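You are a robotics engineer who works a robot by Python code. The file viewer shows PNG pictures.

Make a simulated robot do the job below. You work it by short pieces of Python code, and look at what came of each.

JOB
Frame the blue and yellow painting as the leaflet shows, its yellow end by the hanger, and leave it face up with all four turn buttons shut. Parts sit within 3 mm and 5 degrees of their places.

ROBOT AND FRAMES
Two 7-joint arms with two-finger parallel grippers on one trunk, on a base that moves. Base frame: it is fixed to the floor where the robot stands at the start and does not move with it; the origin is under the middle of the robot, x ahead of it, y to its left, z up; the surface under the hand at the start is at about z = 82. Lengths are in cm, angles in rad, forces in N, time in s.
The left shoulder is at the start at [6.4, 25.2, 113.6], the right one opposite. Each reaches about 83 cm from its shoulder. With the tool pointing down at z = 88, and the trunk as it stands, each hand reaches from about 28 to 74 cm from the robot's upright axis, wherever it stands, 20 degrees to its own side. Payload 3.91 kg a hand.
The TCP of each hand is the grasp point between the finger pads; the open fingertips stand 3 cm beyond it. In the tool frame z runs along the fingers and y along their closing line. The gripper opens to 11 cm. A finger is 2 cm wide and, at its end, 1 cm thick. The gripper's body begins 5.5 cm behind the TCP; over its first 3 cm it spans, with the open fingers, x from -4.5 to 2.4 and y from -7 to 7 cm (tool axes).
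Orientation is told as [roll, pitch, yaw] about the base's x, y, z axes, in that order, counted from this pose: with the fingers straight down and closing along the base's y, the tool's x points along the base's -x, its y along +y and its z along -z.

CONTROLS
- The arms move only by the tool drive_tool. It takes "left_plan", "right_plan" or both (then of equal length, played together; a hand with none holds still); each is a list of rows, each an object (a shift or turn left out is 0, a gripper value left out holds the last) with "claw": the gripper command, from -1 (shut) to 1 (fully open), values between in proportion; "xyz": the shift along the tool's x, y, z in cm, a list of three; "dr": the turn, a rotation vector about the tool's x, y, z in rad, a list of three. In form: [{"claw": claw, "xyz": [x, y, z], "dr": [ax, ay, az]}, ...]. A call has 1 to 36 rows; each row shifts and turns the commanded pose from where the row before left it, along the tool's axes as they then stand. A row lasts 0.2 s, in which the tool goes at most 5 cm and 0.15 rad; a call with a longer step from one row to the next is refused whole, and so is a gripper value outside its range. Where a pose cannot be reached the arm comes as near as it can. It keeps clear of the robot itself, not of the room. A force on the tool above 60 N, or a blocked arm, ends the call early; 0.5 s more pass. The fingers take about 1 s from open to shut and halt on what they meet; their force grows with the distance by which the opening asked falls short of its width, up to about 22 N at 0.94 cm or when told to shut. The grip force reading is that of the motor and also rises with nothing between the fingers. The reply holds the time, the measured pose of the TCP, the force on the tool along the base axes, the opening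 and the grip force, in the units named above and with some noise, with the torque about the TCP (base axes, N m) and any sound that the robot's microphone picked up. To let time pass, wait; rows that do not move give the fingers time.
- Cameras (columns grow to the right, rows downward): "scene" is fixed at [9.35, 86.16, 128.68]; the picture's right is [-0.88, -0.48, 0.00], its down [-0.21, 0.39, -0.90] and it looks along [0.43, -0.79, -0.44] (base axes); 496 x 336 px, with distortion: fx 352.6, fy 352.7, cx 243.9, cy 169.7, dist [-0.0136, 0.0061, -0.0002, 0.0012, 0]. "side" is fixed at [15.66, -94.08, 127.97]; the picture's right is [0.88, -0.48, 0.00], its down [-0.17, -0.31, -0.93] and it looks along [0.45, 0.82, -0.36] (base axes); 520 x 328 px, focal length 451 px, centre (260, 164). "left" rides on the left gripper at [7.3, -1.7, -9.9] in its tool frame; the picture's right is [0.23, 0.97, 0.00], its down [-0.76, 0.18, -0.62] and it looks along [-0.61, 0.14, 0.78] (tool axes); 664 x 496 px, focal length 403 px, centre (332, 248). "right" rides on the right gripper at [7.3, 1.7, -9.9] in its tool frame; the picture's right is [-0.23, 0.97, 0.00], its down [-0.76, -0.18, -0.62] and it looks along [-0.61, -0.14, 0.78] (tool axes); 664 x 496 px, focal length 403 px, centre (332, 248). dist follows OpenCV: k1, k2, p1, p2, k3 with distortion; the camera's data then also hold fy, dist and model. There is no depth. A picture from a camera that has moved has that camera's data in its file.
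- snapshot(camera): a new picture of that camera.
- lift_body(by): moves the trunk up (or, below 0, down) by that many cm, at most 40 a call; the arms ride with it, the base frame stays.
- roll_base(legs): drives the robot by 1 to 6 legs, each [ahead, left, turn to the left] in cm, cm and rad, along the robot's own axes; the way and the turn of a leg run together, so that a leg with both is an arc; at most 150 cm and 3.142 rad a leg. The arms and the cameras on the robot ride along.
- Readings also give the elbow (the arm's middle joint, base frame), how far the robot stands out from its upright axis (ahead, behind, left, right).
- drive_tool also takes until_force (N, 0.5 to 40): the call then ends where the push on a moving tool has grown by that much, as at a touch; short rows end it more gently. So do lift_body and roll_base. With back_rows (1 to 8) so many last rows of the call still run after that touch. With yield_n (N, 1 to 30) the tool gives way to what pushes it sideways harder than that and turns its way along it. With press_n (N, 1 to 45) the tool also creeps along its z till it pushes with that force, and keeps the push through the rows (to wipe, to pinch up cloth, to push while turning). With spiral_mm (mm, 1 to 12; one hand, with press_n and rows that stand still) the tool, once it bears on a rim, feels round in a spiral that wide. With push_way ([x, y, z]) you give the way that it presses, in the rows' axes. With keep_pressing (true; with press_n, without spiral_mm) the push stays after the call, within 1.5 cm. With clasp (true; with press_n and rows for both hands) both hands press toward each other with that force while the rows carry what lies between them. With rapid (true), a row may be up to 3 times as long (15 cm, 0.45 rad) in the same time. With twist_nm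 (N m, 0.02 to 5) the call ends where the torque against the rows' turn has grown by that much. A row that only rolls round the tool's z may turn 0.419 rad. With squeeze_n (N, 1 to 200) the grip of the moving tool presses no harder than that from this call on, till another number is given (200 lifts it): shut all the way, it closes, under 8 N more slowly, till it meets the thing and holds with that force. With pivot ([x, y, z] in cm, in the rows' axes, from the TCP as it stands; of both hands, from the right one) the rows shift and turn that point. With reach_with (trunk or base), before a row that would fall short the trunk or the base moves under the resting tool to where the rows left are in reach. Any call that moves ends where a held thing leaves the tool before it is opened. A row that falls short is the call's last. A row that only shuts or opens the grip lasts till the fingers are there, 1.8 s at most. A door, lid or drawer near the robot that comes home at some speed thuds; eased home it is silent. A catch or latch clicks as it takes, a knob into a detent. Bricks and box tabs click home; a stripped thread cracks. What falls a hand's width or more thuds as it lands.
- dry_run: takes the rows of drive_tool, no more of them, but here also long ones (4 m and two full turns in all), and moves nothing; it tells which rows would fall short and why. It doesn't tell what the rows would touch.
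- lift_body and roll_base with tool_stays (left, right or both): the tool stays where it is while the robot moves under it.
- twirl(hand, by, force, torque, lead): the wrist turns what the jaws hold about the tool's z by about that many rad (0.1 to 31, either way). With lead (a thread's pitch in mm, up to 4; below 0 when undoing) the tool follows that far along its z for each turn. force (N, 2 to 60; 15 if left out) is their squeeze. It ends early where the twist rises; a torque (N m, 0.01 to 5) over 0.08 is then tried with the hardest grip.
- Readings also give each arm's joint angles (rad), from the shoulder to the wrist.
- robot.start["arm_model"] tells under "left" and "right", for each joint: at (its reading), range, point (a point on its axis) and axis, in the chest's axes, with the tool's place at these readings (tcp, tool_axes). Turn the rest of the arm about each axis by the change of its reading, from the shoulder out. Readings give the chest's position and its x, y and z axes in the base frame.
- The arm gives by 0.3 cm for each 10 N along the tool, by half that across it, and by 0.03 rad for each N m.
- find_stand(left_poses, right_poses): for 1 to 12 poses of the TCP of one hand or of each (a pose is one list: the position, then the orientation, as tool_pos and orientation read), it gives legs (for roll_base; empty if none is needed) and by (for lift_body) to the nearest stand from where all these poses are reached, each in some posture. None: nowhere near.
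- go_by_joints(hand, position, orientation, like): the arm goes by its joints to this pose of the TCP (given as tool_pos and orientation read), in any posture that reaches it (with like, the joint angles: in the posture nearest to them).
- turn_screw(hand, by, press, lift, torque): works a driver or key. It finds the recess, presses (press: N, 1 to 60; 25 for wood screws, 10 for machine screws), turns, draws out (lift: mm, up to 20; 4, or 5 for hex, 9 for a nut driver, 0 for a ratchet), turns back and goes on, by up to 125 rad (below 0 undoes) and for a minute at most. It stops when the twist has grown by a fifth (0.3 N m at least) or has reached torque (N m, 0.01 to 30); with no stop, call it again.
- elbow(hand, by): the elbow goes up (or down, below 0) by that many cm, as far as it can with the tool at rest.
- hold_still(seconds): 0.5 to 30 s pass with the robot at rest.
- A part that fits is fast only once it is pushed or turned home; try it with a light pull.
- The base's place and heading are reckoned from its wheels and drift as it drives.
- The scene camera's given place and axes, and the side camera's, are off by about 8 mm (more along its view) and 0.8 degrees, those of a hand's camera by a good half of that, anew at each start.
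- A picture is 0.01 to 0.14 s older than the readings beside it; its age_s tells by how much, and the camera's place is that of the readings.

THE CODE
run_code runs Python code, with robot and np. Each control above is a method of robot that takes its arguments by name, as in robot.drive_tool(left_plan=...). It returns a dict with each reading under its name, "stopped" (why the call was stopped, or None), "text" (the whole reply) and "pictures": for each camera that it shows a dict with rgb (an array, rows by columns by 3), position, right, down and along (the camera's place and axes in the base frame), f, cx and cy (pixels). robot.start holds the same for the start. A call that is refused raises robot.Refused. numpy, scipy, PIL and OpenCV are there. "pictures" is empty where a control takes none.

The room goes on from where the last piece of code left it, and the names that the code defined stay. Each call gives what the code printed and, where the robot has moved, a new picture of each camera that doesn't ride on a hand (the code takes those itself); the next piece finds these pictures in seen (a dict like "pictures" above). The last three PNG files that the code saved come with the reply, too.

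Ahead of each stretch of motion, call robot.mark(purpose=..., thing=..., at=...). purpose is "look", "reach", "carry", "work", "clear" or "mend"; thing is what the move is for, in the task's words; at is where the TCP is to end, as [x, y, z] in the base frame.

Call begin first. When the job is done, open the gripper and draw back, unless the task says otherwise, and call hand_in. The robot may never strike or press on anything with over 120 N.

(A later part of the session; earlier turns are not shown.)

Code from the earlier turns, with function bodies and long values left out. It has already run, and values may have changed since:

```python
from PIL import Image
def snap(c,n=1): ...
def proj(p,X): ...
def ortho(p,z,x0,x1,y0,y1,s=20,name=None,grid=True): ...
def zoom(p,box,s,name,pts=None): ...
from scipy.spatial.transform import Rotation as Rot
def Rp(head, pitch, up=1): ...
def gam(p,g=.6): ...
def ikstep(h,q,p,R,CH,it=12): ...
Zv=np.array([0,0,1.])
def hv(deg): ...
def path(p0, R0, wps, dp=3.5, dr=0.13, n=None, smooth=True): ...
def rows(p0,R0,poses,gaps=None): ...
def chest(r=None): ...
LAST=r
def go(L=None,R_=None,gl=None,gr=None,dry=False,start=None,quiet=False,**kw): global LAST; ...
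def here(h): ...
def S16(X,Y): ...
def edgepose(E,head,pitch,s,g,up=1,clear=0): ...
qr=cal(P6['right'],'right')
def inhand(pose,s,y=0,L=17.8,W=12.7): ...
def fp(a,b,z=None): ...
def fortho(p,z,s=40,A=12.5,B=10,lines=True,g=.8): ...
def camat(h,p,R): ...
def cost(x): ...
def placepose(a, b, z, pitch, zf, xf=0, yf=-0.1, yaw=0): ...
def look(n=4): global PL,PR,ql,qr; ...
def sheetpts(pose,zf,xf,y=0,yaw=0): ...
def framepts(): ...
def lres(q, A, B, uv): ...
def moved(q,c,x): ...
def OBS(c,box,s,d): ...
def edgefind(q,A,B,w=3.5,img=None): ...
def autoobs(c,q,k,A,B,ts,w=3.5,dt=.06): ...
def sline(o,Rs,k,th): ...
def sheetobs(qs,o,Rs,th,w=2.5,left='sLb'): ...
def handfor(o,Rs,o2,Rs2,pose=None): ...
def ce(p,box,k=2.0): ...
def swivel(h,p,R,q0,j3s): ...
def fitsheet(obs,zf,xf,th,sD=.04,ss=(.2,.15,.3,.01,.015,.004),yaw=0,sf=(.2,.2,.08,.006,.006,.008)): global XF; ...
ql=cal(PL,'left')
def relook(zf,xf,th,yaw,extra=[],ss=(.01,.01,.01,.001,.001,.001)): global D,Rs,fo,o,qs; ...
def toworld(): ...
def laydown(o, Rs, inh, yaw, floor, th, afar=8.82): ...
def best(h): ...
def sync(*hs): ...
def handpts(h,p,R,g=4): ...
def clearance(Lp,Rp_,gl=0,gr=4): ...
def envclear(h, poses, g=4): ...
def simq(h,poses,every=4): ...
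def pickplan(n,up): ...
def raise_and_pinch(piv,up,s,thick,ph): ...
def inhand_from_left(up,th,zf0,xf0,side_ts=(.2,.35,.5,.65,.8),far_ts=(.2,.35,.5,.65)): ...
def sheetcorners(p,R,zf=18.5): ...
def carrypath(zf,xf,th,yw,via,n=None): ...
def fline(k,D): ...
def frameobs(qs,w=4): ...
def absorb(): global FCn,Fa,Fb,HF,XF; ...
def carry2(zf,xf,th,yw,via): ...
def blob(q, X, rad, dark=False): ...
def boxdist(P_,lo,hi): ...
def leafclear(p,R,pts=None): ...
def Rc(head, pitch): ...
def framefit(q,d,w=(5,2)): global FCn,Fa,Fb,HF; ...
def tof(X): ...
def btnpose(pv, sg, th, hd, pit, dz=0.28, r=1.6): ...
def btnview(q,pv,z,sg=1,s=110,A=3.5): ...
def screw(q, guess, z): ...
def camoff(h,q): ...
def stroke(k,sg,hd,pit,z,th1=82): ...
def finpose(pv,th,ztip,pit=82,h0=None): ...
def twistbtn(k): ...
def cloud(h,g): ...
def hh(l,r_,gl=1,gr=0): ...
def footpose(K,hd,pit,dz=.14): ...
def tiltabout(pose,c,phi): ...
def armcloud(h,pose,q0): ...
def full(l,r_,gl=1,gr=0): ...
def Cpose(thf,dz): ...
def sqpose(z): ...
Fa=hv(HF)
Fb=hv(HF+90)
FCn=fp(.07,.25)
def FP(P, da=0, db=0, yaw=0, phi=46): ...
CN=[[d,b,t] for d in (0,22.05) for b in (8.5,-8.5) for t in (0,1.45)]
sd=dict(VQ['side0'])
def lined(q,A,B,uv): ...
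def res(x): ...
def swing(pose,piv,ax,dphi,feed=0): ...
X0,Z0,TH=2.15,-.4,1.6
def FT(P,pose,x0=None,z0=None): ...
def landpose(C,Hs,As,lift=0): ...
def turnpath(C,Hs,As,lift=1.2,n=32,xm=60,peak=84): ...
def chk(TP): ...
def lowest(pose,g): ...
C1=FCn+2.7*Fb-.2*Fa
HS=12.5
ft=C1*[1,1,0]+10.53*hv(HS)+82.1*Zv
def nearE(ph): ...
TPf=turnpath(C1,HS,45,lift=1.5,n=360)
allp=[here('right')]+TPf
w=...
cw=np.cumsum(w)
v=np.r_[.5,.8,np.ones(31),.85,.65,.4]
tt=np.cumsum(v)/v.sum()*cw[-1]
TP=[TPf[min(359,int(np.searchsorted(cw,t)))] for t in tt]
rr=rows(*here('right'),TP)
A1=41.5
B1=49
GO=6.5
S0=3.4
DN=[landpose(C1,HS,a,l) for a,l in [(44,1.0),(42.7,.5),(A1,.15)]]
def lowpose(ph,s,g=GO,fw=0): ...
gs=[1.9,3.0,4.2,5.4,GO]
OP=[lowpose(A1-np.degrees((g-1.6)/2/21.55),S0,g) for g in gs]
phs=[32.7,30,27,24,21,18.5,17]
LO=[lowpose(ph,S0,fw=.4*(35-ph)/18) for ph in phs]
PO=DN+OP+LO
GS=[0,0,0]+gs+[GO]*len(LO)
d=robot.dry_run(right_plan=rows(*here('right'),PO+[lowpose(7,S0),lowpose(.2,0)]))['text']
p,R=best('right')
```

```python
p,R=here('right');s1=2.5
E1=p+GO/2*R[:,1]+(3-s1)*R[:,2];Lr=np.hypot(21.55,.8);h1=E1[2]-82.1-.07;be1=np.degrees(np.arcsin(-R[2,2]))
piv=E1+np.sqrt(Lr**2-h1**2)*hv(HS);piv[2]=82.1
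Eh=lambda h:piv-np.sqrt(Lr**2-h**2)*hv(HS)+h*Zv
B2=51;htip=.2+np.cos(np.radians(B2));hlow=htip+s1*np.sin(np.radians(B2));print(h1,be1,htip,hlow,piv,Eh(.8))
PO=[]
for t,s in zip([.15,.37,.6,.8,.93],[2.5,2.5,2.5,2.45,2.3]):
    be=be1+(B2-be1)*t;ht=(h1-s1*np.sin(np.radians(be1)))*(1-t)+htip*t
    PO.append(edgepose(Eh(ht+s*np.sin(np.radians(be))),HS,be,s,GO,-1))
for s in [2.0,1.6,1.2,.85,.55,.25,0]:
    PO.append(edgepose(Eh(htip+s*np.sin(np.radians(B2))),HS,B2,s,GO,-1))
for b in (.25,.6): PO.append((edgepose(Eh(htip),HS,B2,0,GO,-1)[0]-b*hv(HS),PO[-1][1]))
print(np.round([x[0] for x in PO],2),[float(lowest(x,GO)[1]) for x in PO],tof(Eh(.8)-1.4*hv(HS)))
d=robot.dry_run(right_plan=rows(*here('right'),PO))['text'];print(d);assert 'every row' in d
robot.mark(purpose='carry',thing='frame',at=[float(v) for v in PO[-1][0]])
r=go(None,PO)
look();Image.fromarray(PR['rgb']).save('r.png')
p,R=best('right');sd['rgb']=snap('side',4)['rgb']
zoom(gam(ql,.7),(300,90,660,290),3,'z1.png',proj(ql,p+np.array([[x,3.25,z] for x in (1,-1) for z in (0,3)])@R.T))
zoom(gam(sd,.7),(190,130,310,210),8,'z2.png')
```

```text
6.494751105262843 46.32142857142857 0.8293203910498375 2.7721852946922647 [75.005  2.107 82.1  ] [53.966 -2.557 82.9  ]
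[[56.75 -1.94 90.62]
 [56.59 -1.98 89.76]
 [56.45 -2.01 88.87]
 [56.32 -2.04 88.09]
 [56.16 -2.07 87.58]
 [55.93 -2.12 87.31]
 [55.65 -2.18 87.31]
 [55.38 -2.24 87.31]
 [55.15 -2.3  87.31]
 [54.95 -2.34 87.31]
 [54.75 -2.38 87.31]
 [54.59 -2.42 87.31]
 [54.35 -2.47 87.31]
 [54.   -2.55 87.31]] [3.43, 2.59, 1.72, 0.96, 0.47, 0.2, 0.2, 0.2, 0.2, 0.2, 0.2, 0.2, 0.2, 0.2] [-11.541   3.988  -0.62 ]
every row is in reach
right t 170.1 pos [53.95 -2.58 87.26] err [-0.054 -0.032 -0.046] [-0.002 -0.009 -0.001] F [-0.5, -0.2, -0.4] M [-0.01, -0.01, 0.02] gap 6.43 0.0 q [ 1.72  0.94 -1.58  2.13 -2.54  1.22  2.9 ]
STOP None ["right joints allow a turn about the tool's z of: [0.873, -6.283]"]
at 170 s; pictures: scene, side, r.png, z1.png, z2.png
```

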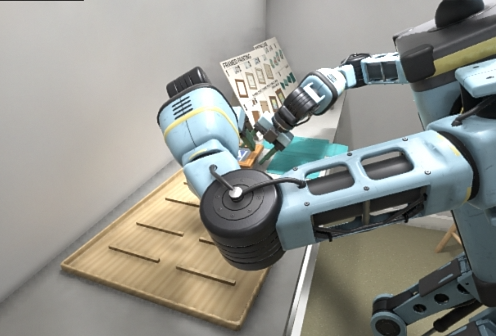

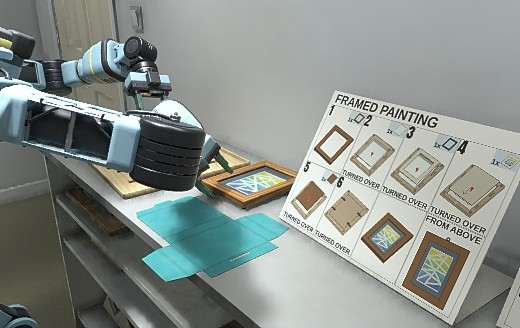

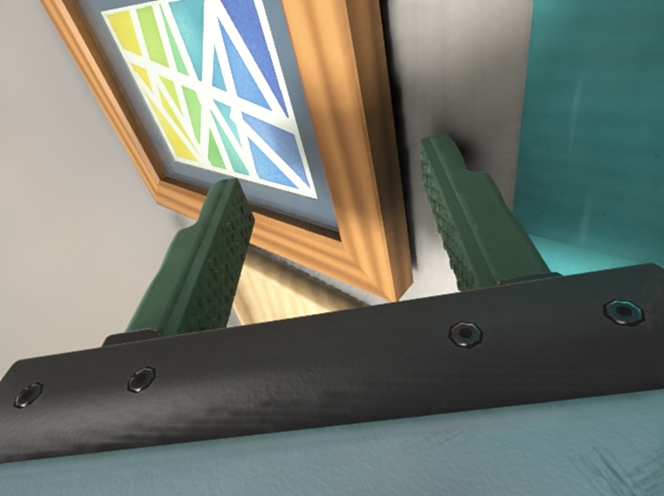

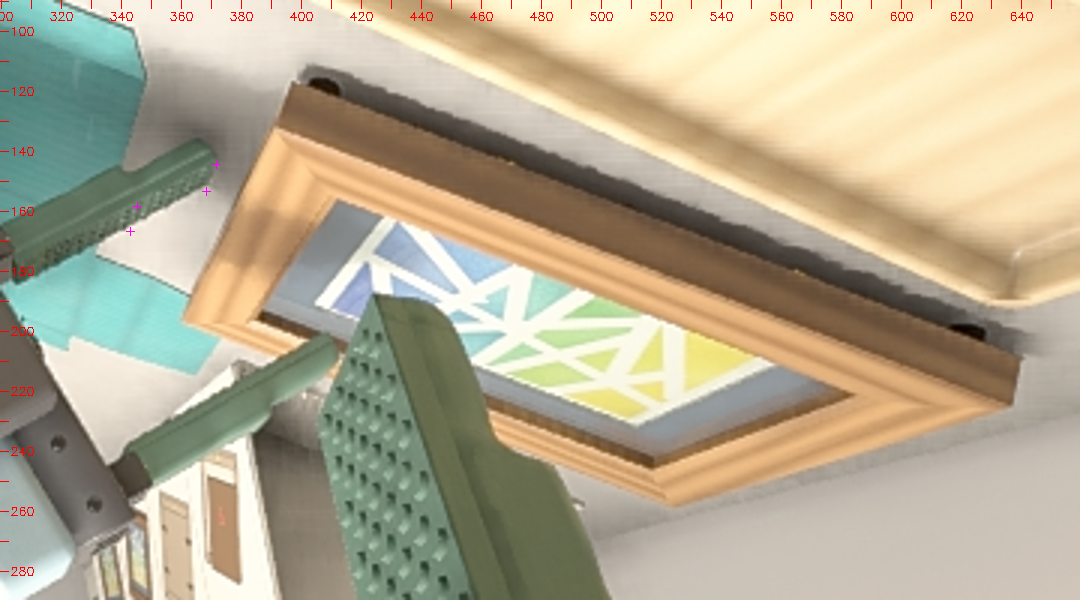

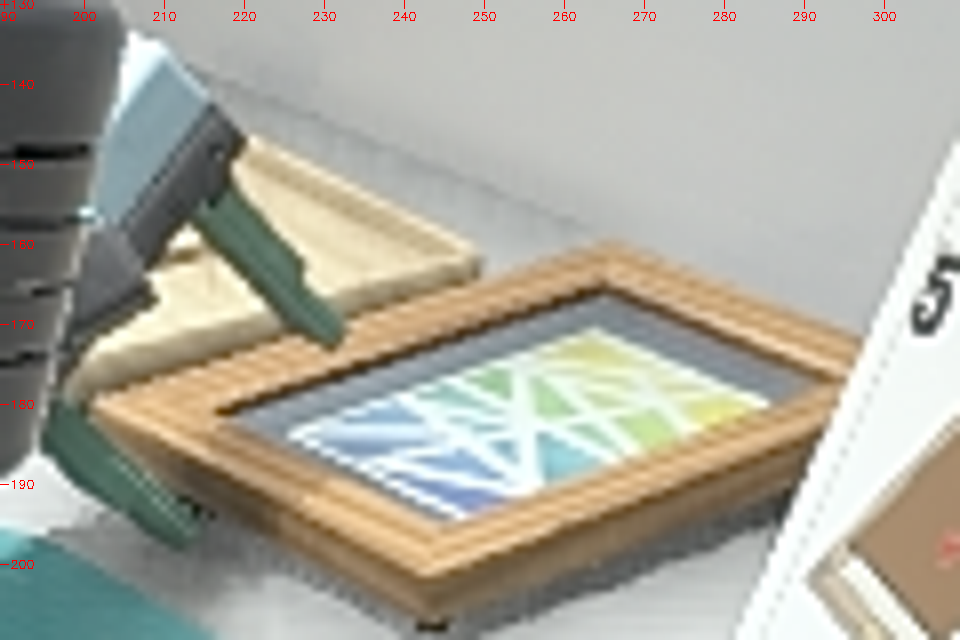

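```python
p,R=here('right')
end=(np.array([49.,-9.,104.]),Rp(HS,56,-1))
PO=path(p,R,[(p-3*R[:,2]+.5*Zv,R),end],dp=3.0)
d=robot.dry_run(right_plan=rows(p,R,PO))['text'];print(d,np.min([leafclear(*x) for x in PO],0));assert 'every row' in d
robot.mark(purpose='clear',thing='frame',at=[float(v) for v in end[0]])
r=go(None,PO,None,[GO,GO,7.5,8.5,9.5,10.5,11])
look();Image.fromarray(PR['rgb']).save('r.png')
a=ortho(qr,84.45,51,81,-14,9,30);b=ortho(ql,84.45,51,81,-14,9,30)
Image.fromarray(np.hstack([a,b])).save('o.png')
sd['rgb']=snap('side',6)['rgb'];zoom(gam(sd,.8),(190,85,520,328),4,'z2.png')
```

```text
every row is in reach [20.2 18.4 18.7 26.3]
right t 172.1 pos [ 48.88  -8.87 104.1 ] err [-0.12  0.13  0.1 ] [-0.002 -0.008  0.003] F [0.0, 0.1, 0.8] M [0.01, 0.0, 0.0] gap 10.96 0.0 q [ 2.03  1.19 -1.33  2.34 -1.95  1.47  2.67]
STOP None ["right joints allow a turn about the tool's z of: [0.349, -5.76]"]
at 172 s; pictures: scene, side, r.png, o.png, z2.png
```

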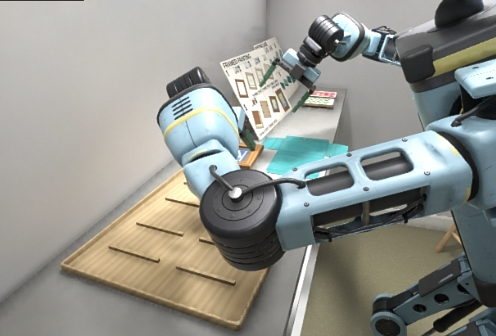

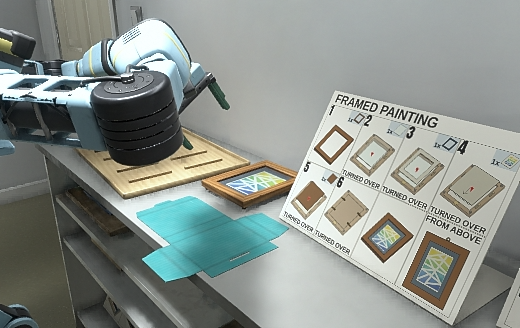

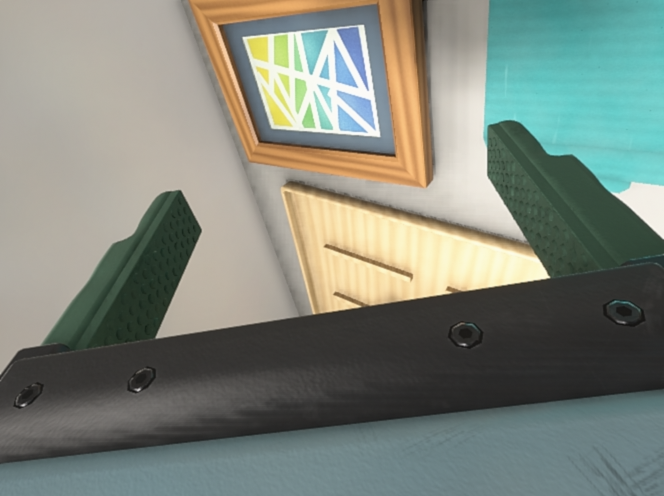

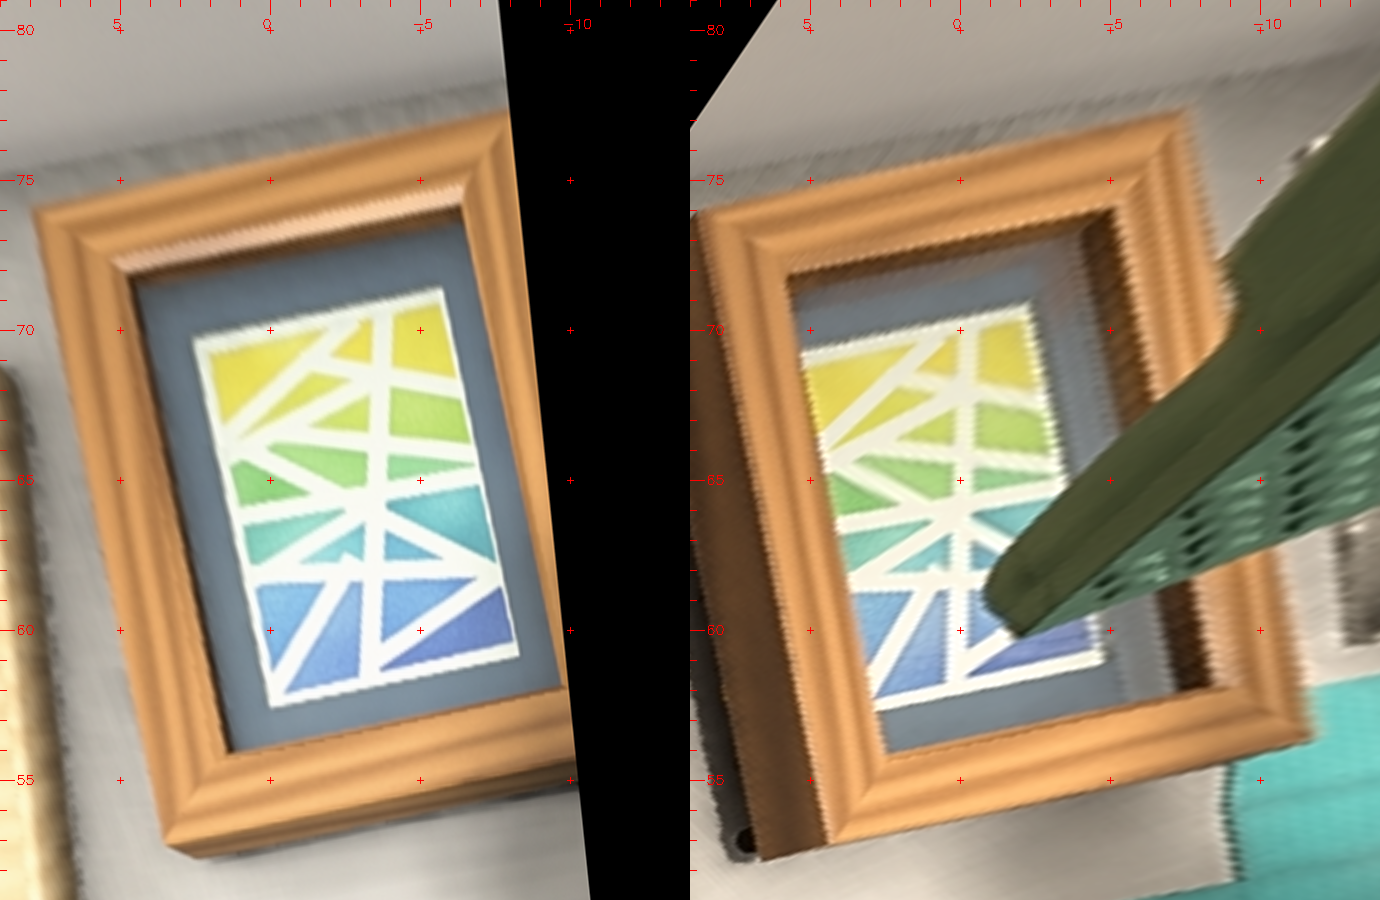

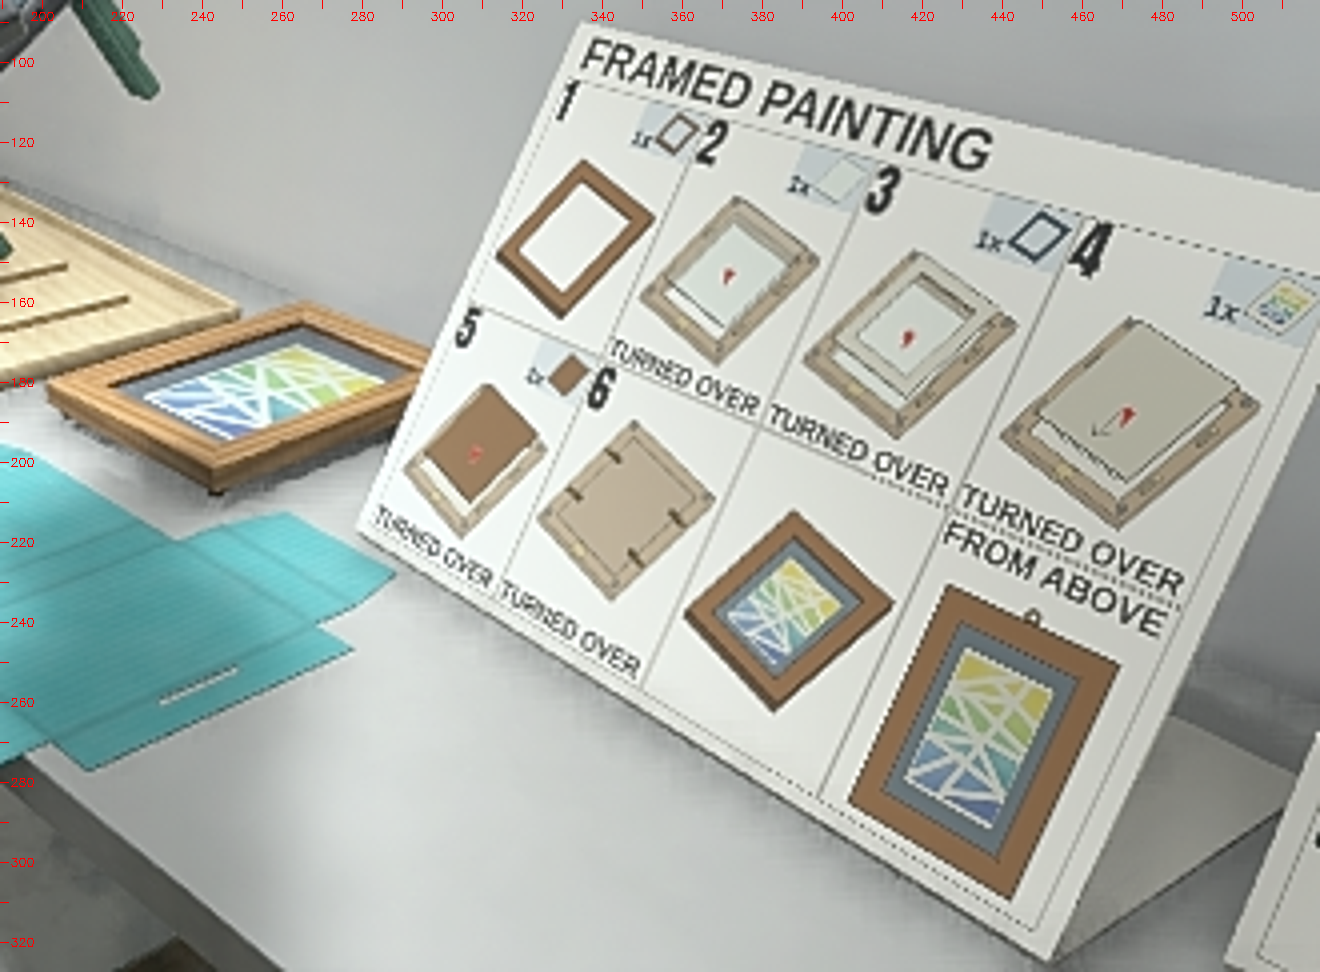

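Request:
hand_in()

```text
Handed in.
```

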